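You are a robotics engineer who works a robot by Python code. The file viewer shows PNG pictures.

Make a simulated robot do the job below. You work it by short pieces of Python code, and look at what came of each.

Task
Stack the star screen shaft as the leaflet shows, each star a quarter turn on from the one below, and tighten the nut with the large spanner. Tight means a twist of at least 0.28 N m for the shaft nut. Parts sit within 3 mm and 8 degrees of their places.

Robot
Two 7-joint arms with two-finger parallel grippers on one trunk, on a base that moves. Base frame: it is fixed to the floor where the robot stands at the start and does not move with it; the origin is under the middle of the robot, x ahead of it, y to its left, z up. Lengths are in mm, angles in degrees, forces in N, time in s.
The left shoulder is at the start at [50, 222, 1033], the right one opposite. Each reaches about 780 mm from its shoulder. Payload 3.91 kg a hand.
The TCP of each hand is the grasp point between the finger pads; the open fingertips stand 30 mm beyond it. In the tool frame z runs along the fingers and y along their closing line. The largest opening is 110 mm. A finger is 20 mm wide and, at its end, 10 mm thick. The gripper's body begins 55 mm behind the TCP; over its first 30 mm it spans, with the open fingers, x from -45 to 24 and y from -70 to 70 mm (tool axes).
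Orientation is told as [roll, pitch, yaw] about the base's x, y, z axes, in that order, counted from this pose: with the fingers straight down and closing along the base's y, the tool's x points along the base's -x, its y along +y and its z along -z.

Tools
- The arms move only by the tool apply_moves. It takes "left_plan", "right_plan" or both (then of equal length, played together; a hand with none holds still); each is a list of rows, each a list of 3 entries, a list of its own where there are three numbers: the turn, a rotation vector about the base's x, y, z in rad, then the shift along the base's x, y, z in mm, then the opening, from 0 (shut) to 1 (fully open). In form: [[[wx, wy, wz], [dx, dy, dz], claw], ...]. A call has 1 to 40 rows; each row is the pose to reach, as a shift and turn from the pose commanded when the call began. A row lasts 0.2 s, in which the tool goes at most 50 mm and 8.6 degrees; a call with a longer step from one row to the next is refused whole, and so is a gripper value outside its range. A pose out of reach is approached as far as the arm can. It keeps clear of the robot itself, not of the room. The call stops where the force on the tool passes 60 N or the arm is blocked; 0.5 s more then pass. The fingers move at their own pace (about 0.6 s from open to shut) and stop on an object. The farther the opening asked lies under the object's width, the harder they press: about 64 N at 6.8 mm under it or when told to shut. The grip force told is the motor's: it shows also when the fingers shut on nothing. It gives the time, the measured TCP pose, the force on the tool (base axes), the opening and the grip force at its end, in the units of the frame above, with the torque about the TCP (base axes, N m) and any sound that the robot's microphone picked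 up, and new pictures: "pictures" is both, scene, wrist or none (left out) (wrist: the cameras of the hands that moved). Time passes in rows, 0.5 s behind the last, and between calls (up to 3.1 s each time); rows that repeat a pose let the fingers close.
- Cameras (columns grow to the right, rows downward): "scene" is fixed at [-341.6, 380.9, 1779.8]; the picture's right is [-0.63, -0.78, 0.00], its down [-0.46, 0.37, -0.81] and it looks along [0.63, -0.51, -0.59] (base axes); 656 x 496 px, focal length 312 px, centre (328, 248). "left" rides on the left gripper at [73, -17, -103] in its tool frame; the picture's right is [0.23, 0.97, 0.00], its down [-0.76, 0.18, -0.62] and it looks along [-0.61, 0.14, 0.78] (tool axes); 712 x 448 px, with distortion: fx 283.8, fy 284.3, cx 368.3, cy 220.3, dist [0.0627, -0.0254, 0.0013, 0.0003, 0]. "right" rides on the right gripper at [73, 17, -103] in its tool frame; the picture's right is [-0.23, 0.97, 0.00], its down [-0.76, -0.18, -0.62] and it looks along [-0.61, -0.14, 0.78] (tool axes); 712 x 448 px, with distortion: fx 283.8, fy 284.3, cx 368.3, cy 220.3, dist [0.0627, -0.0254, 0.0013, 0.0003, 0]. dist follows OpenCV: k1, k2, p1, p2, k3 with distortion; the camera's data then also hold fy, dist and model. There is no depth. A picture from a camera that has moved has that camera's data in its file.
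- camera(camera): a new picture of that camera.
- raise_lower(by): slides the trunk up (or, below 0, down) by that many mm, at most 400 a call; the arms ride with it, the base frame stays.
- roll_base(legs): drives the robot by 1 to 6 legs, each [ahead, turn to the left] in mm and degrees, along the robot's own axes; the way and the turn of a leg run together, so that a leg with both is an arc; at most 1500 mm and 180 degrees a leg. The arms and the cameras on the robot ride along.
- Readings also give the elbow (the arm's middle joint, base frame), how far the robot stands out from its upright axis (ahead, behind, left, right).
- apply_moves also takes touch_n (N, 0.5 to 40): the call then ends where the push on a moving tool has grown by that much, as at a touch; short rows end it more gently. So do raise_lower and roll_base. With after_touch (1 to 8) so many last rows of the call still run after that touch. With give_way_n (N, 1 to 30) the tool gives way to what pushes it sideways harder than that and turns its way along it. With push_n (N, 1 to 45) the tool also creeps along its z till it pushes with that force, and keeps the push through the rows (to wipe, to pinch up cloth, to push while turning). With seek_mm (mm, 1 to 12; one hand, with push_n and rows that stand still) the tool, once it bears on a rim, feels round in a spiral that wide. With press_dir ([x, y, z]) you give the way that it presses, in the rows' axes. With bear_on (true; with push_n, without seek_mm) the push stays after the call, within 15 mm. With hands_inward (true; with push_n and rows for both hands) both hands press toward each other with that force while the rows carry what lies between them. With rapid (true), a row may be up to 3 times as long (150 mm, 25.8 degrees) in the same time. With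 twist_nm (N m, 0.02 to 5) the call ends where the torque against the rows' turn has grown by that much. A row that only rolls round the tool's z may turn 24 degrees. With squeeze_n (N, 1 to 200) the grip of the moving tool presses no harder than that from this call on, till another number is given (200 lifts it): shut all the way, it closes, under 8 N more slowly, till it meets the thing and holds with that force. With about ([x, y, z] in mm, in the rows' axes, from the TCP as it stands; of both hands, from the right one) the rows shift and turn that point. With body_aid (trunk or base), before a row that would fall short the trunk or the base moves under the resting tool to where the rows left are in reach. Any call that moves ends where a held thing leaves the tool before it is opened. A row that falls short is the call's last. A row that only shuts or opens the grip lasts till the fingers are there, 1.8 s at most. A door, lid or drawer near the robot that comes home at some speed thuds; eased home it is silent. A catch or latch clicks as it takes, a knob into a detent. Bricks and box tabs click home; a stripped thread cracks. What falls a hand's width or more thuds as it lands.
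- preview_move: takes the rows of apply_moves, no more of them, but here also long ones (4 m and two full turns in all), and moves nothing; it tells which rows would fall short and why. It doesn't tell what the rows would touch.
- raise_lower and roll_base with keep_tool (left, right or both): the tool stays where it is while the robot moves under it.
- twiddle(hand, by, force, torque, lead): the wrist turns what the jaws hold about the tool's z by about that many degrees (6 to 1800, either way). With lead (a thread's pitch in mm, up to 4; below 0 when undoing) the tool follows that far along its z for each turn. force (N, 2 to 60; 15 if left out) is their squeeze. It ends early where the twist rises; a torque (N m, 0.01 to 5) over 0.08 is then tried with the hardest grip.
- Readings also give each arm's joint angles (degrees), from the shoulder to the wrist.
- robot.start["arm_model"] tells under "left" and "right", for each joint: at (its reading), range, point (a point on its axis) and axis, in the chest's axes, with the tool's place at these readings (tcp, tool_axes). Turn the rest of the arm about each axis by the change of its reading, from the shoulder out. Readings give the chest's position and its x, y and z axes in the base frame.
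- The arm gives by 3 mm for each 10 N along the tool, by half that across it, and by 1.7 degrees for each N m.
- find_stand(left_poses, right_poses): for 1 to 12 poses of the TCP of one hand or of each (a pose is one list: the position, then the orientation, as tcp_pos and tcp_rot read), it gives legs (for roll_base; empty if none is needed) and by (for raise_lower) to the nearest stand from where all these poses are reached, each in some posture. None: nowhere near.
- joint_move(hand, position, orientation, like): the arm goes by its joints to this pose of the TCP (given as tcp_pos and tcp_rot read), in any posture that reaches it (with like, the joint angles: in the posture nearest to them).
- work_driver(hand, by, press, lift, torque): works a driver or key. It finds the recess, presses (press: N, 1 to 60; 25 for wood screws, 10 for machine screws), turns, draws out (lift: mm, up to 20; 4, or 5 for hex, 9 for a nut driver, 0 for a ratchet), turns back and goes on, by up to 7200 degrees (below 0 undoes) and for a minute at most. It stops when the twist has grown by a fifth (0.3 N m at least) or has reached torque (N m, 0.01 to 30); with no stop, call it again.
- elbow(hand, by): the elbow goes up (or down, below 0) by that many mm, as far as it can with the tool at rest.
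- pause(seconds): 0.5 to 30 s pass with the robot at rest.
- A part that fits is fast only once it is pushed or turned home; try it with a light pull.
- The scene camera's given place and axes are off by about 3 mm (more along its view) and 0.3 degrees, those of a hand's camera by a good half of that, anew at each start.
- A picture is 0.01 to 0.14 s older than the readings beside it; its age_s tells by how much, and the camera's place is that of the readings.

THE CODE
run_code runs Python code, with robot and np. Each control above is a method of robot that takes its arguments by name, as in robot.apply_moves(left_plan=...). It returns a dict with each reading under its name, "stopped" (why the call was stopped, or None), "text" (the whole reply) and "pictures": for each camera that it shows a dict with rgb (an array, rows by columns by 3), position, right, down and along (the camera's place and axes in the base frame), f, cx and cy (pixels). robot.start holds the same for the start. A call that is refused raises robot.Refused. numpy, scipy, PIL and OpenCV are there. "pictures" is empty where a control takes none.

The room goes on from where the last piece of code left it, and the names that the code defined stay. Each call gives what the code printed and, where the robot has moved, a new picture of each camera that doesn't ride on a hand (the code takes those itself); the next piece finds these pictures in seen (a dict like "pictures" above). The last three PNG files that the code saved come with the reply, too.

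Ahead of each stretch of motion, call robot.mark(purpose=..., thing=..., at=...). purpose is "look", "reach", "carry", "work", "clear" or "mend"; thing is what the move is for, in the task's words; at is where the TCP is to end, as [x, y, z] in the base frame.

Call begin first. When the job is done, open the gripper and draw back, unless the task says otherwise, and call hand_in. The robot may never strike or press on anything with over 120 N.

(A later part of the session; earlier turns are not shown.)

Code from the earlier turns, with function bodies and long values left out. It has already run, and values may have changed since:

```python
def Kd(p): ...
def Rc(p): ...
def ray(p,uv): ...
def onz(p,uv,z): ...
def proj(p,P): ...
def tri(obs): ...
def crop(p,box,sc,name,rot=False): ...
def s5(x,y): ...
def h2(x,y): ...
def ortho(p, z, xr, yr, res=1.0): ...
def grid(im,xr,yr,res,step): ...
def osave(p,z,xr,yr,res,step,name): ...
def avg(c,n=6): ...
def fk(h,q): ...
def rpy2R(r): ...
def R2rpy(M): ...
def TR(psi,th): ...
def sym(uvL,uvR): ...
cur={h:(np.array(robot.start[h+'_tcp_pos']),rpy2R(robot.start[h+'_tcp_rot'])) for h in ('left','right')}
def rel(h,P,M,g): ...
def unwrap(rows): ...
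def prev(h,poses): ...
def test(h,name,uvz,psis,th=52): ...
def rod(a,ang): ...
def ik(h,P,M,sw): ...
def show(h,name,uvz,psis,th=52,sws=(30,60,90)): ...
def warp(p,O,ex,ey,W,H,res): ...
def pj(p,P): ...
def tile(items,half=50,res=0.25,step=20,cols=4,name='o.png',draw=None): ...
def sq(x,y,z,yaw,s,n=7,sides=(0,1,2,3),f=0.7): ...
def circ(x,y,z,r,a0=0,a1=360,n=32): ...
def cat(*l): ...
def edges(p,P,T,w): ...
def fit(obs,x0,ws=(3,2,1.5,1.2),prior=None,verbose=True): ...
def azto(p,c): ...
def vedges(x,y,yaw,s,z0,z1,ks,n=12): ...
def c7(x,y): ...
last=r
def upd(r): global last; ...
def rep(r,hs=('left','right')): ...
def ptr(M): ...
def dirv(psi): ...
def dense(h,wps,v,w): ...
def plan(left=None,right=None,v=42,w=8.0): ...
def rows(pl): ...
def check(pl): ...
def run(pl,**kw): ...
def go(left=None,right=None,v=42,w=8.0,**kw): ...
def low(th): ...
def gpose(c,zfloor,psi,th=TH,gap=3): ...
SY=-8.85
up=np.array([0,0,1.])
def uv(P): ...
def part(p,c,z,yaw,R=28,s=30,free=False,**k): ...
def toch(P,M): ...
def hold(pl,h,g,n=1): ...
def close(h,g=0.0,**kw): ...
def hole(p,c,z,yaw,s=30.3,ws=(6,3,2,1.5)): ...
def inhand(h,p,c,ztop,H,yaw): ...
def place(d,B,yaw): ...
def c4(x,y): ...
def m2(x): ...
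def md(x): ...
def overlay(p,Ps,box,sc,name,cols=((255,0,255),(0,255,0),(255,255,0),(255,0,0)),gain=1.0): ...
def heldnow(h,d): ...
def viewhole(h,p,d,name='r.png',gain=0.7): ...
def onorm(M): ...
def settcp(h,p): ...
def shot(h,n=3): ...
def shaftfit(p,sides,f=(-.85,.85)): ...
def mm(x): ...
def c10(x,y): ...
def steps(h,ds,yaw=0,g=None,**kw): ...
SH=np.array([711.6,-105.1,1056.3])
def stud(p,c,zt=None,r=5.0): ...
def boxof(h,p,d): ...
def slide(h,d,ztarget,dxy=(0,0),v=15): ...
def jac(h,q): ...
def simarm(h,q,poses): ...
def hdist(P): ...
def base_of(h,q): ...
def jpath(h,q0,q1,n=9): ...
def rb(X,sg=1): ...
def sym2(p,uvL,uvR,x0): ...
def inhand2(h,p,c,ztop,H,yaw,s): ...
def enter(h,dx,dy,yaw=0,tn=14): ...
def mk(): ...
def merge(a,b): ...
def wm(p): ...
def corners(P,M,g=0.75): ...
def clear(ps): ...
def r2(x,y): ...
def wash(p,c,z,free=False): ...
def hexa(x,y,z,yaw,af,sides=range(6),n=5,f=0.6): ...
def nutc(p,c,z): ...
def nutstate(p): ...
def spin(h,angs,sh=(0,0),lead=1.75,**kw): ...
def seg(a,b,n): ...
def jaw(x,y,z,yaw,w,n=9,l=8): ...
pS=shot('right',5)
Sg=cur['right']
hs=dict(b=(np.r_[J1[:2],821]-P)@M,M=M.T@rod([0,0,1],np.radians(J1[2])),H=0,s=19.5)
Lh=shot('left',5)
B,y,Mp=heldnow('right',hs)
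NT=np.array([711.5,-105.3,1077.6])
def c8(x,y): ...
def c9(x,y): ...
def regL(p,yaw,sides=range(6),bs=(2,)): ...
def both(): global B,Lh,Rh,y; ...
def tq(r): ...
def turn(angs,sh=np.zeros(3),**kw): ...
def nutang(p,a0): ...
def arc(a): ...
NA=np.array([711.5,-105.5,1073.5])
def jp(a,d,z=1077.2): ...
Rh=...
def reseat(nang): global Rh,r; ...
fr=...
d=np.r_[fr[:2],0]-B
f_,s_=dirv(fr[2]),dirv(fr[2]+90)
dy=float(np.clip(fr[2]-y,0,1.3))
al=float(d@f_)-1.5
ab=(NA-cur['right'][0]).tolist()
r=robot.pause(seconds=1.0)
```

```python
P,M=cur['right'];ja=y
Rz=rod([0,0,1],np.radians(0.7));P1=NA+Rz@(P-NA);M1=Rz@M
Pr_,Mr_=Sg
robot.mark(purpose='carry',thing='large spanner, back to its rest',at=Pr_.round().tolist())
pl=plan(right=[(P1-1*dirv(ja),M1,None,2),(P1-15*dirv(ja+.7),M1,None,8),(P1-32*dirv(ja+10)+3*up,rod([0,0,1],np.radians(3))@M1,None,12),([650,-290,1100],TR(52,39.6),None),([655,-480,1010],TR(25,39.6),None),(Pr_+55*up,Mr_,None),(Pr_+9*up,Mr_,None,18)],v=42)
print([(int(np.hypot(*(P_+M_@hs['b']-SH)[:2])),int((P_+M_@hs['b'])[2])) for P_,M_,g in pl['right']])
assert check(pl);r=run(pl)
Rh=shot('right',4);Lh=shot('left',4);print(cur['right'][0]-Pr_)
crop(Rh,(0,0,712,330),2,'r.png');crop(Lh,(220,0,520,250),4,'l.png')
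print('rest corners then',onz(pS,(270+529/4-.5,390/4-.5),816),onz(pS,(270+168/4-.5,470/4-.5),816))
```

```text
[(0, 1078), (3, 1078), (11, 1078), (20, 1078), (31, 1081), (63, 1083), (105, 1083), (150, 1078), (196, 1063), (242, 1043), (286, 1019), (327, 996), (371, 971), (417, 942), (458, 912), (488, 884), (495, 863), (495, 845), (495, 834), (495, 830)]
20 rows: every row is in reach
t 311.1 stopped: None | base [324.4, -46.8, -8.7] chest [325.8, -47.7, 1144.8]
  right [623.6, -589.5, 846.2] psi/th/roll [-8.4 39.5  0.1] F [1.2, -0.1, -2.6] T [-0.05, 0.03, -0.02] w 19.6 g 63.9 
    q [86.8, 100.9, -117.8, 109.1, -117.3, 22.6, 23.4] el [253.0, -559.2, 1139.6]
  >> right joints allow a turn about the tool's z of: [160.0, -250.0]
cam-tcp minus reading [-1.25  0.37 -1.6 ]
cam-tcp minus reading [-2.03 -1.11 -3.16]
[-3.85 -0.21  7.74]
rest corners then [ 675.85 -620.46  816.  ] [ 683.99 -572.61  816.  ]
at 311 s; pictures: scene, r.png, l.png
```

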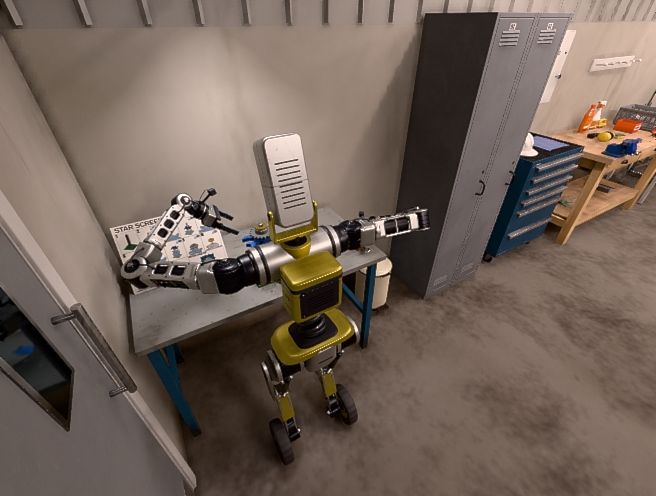

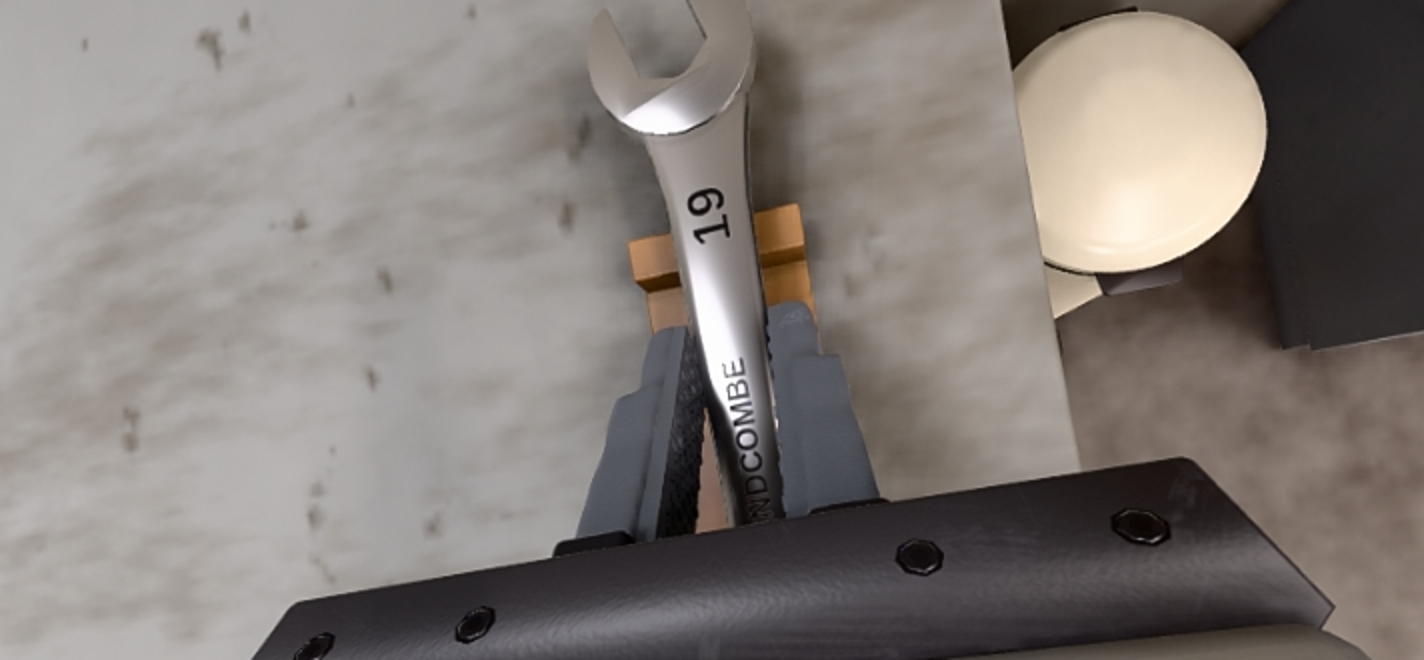

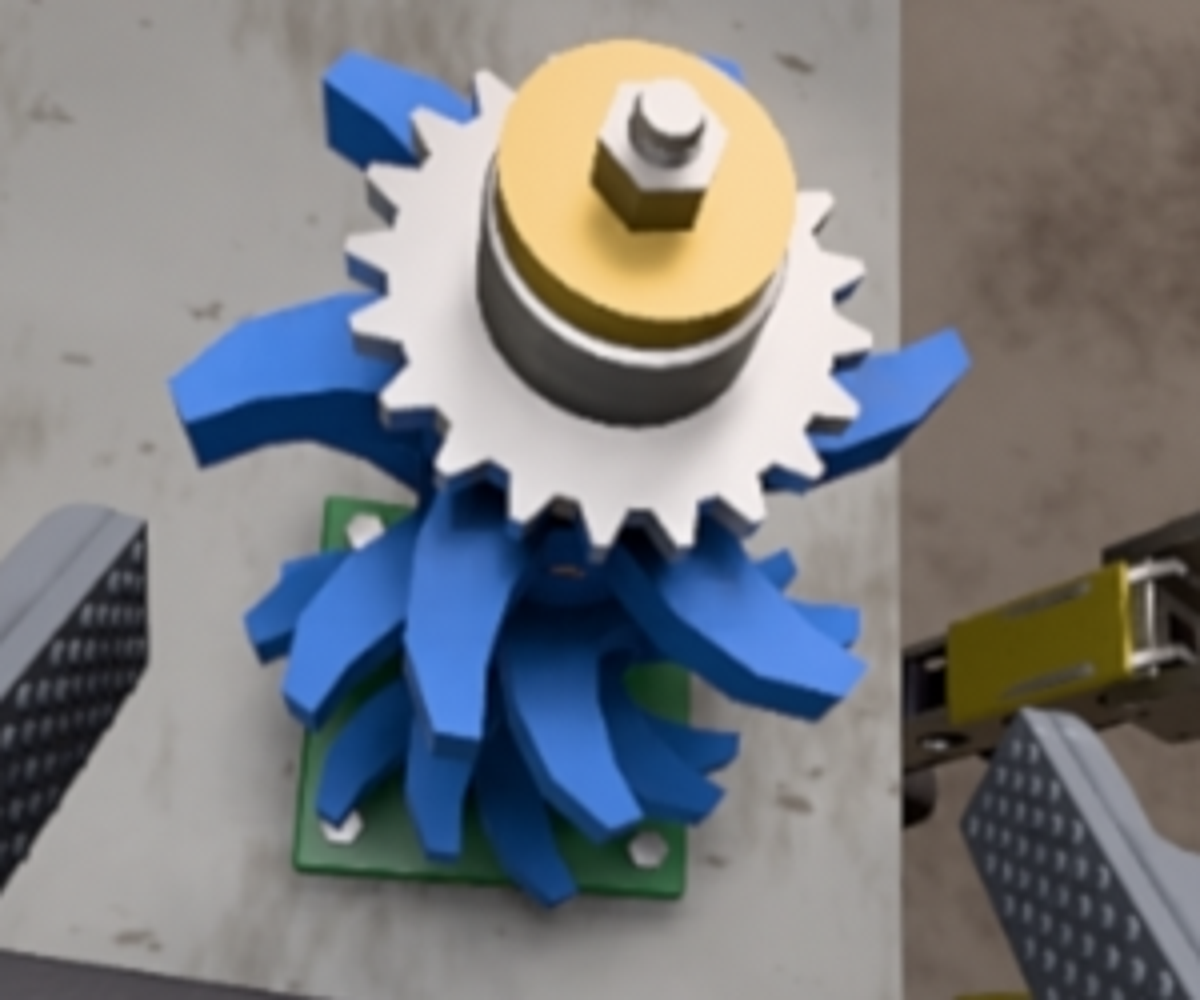

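```python
Lfin=Lh
r=steps('right',[(1.5,0,-2.5)]+[(2.8,0,-z) for z in (5,7,8.3,9.5,10.7,12,13)],touch_n=5)
robot.mark(purpose='clear',thing='large spanner',at=[615,-560,1010])
r=close('right',0.42)
P,M=cur['right'];Pl_,Ml_=cur['left']
pl=plan(right=[(P+45*up,M,0.5,22),([615,-560,1010],TR(10,30),1.0)],left=[(Pl_+[10,55,35],Ml_,1.0)],v=38)
o=simarm('left',last['left_joint angles'],pl['left']);print(min(hdist(a[1]) for a in o),max(uv(a[1])[1] for a in o))
assert check(pl);r=run(pl)
Rh=shot('right',3);Lh=shot('left',4)
crop(Rh,(0,0,712,330),2,'r.png')
tips=[np.array([np.r_[712.3,-106.5,830+56*i+18]+87*dirv(SY-14+90*i+60*k) for k in range(6)]) for i in range(4)]
overlay(Lh,tips,(250,0,470,210),5,'l.png')
```

```text
t 313.2 stopped: stopped in row 8 (right hand): the force on the tool changed by as much as was asked; the commanded pose now lies on the row's line, as far along as the tool got | base [324.4, -46.8, -8.7] chest [325.7, -47.5, 1144.8]
  right [627.7, -591.5, 837.3] psi/th/roll [-8.3 39.6  0.1] F [-0.8, -1.1, -0.4] T [-0.03, -0.02, 0.02] w 19.6 g 63.8 
    q [86.5, 99.1, -119.3, 107.7, -119.8, 20.8, 26.4] el [262.1, -563.2, 1134.3]
  >> right joints allow a turn about the tool's z of: [150.0, -210.0]
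  >> stopped in row 8 (right hand): the force on the tool changed by as much as was asked; the commanded pose now lies on the row's line, as far along as the tool got
t 313.7 stopped: None | base [324.4, -46.8, -8.7] chest [325.7, -47.6, 1144.8]
  right [627.7, -591.5, 837.3] psi/th/roll [-8.3 39.6  0.1] F [0.4, 0.1, 0.0] T [0.0, -0.02, 0.01] w 46.8 g 0.2 
    q [86.5, 99.1, -119.3, 107.7, -119.9, 20.7, 26.4] el [262.1, -563.2, 1134.3]
  >> left_mean force: [0.05, -0.19, 0.32]
  >> right_mean force: [-0.23, -0.19, -0.28]
  >> right joints allow a turn about the tool's z of: [150.0, -210.0]
266.7376988728815 476.0
8 rows: every row is in reach
t 315.7 stopped: None | base [324.4, -46.8, -8.7] chest [325.8, -47.6, 1144.3]
  left [754.3, 68.5, 1148.9] psi/th/roll [-105.3   49.9    0.1] F [0.6, 0.3, -1.0] T [-0.03, 0.0, -0.01] w 110.2 g 0.0 
    q [83.7, 60.3, -56.6, 100.0, -48.3, 86.2, -47.8] el [605.6, 386.0, 1137.4]
  right [612.6, -558.5, 1009.6] psi/th/roll [10.  29.8  0.3] F [0.3, -0.2, -0.1] T [0.0, 0.0, -0.03] w 109.5 g 0.1 
    q [94.3, 105.6, -87.3, 114.5, -83.3, 67.2, -10.8] el [233.9, -554.6, 1139.1]
  >> left joints allow a turn about the tool's z of: [130.0, -230.0]
  >> right joints allow a turn about the tool's z of: [180.0, -160.0]
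cam-tcp minus reading [ 0.52 -1.15 -0.53]
cam-tcp minus reading [ 0.55  1.75 -0.39]
at 316 s; pictures: scene, r.png, l.png
```

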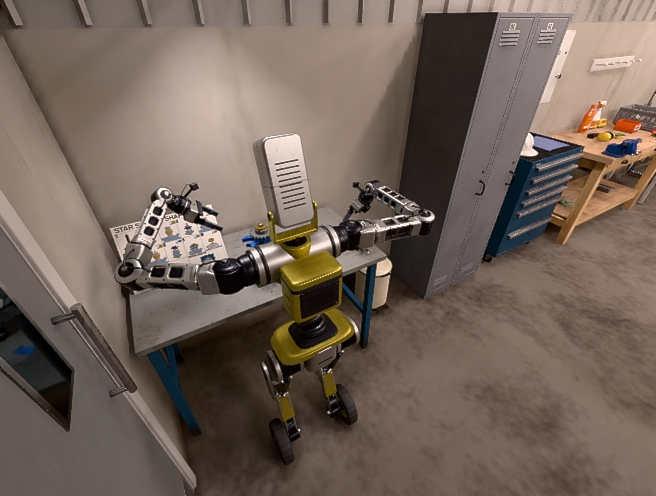

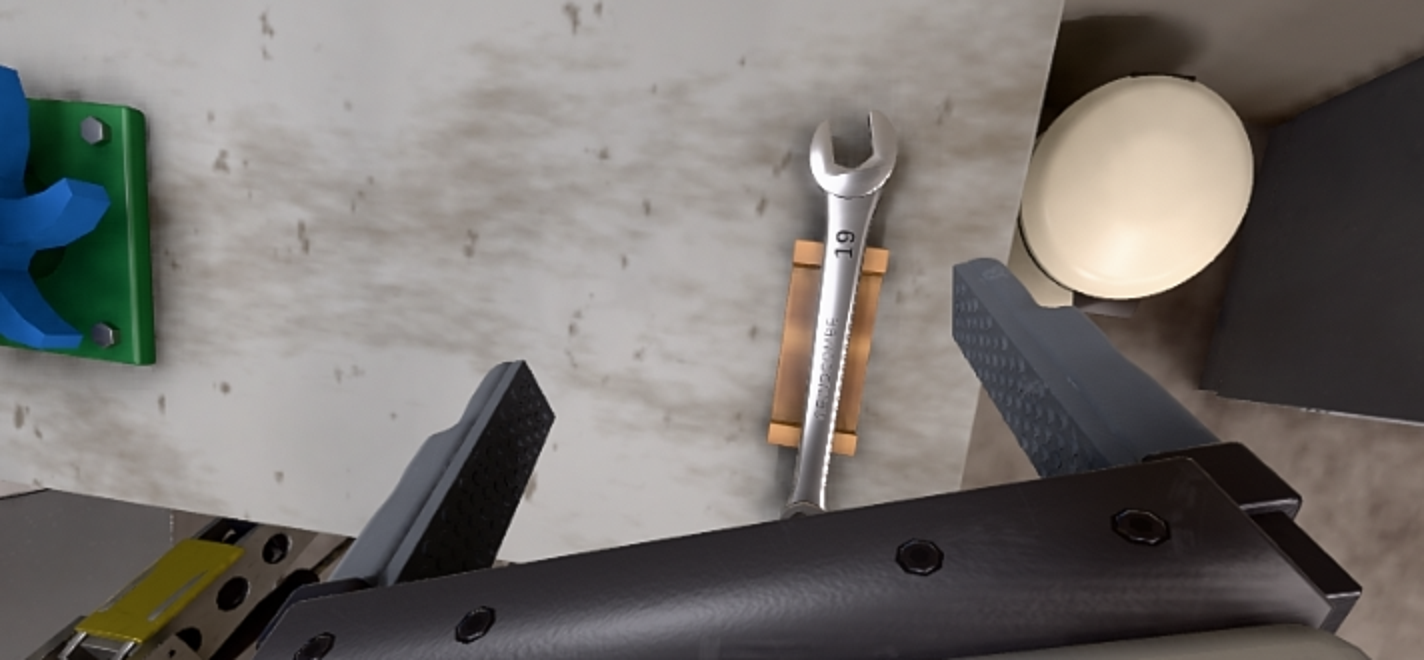

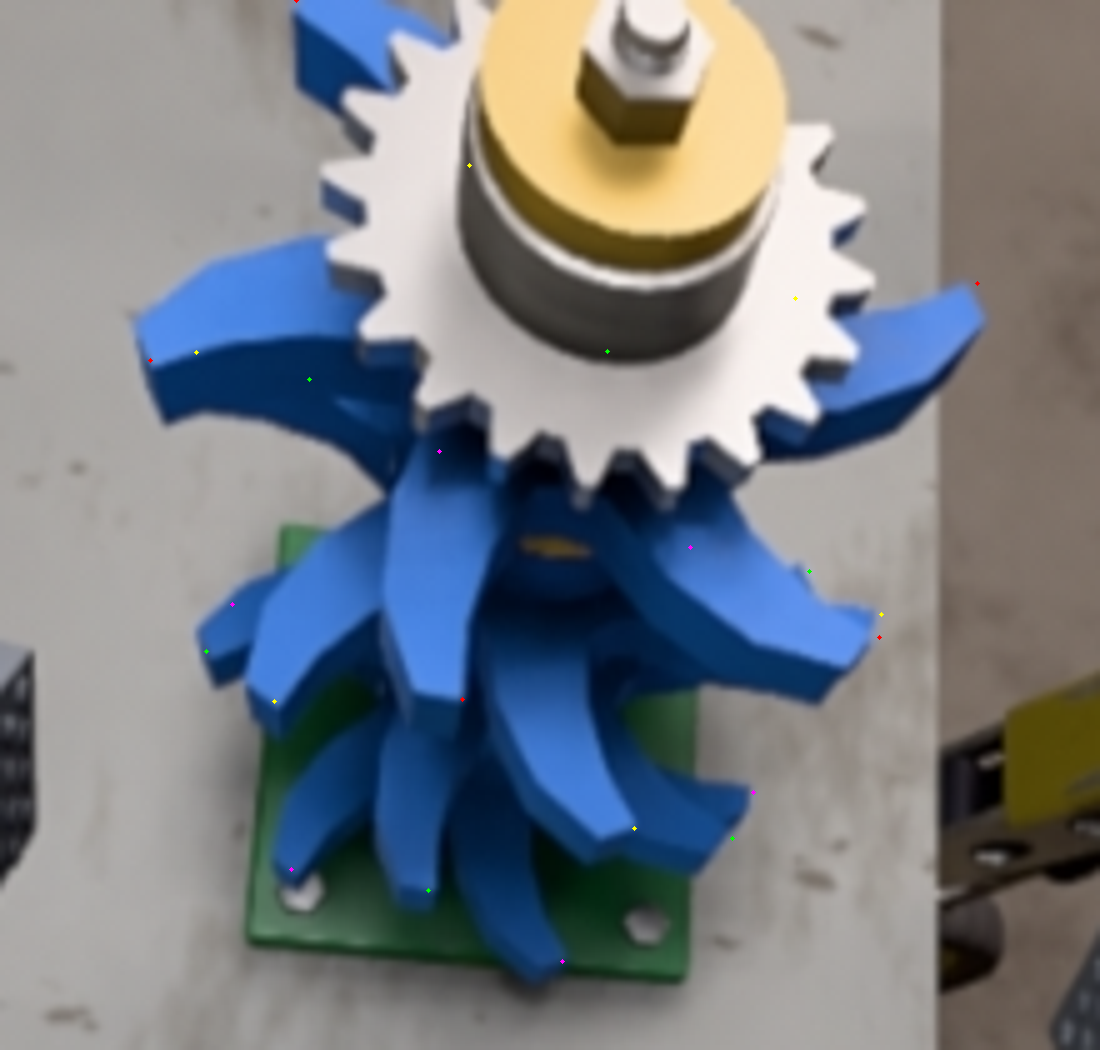

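Request:
hand_in()

```text
Handed in.
```

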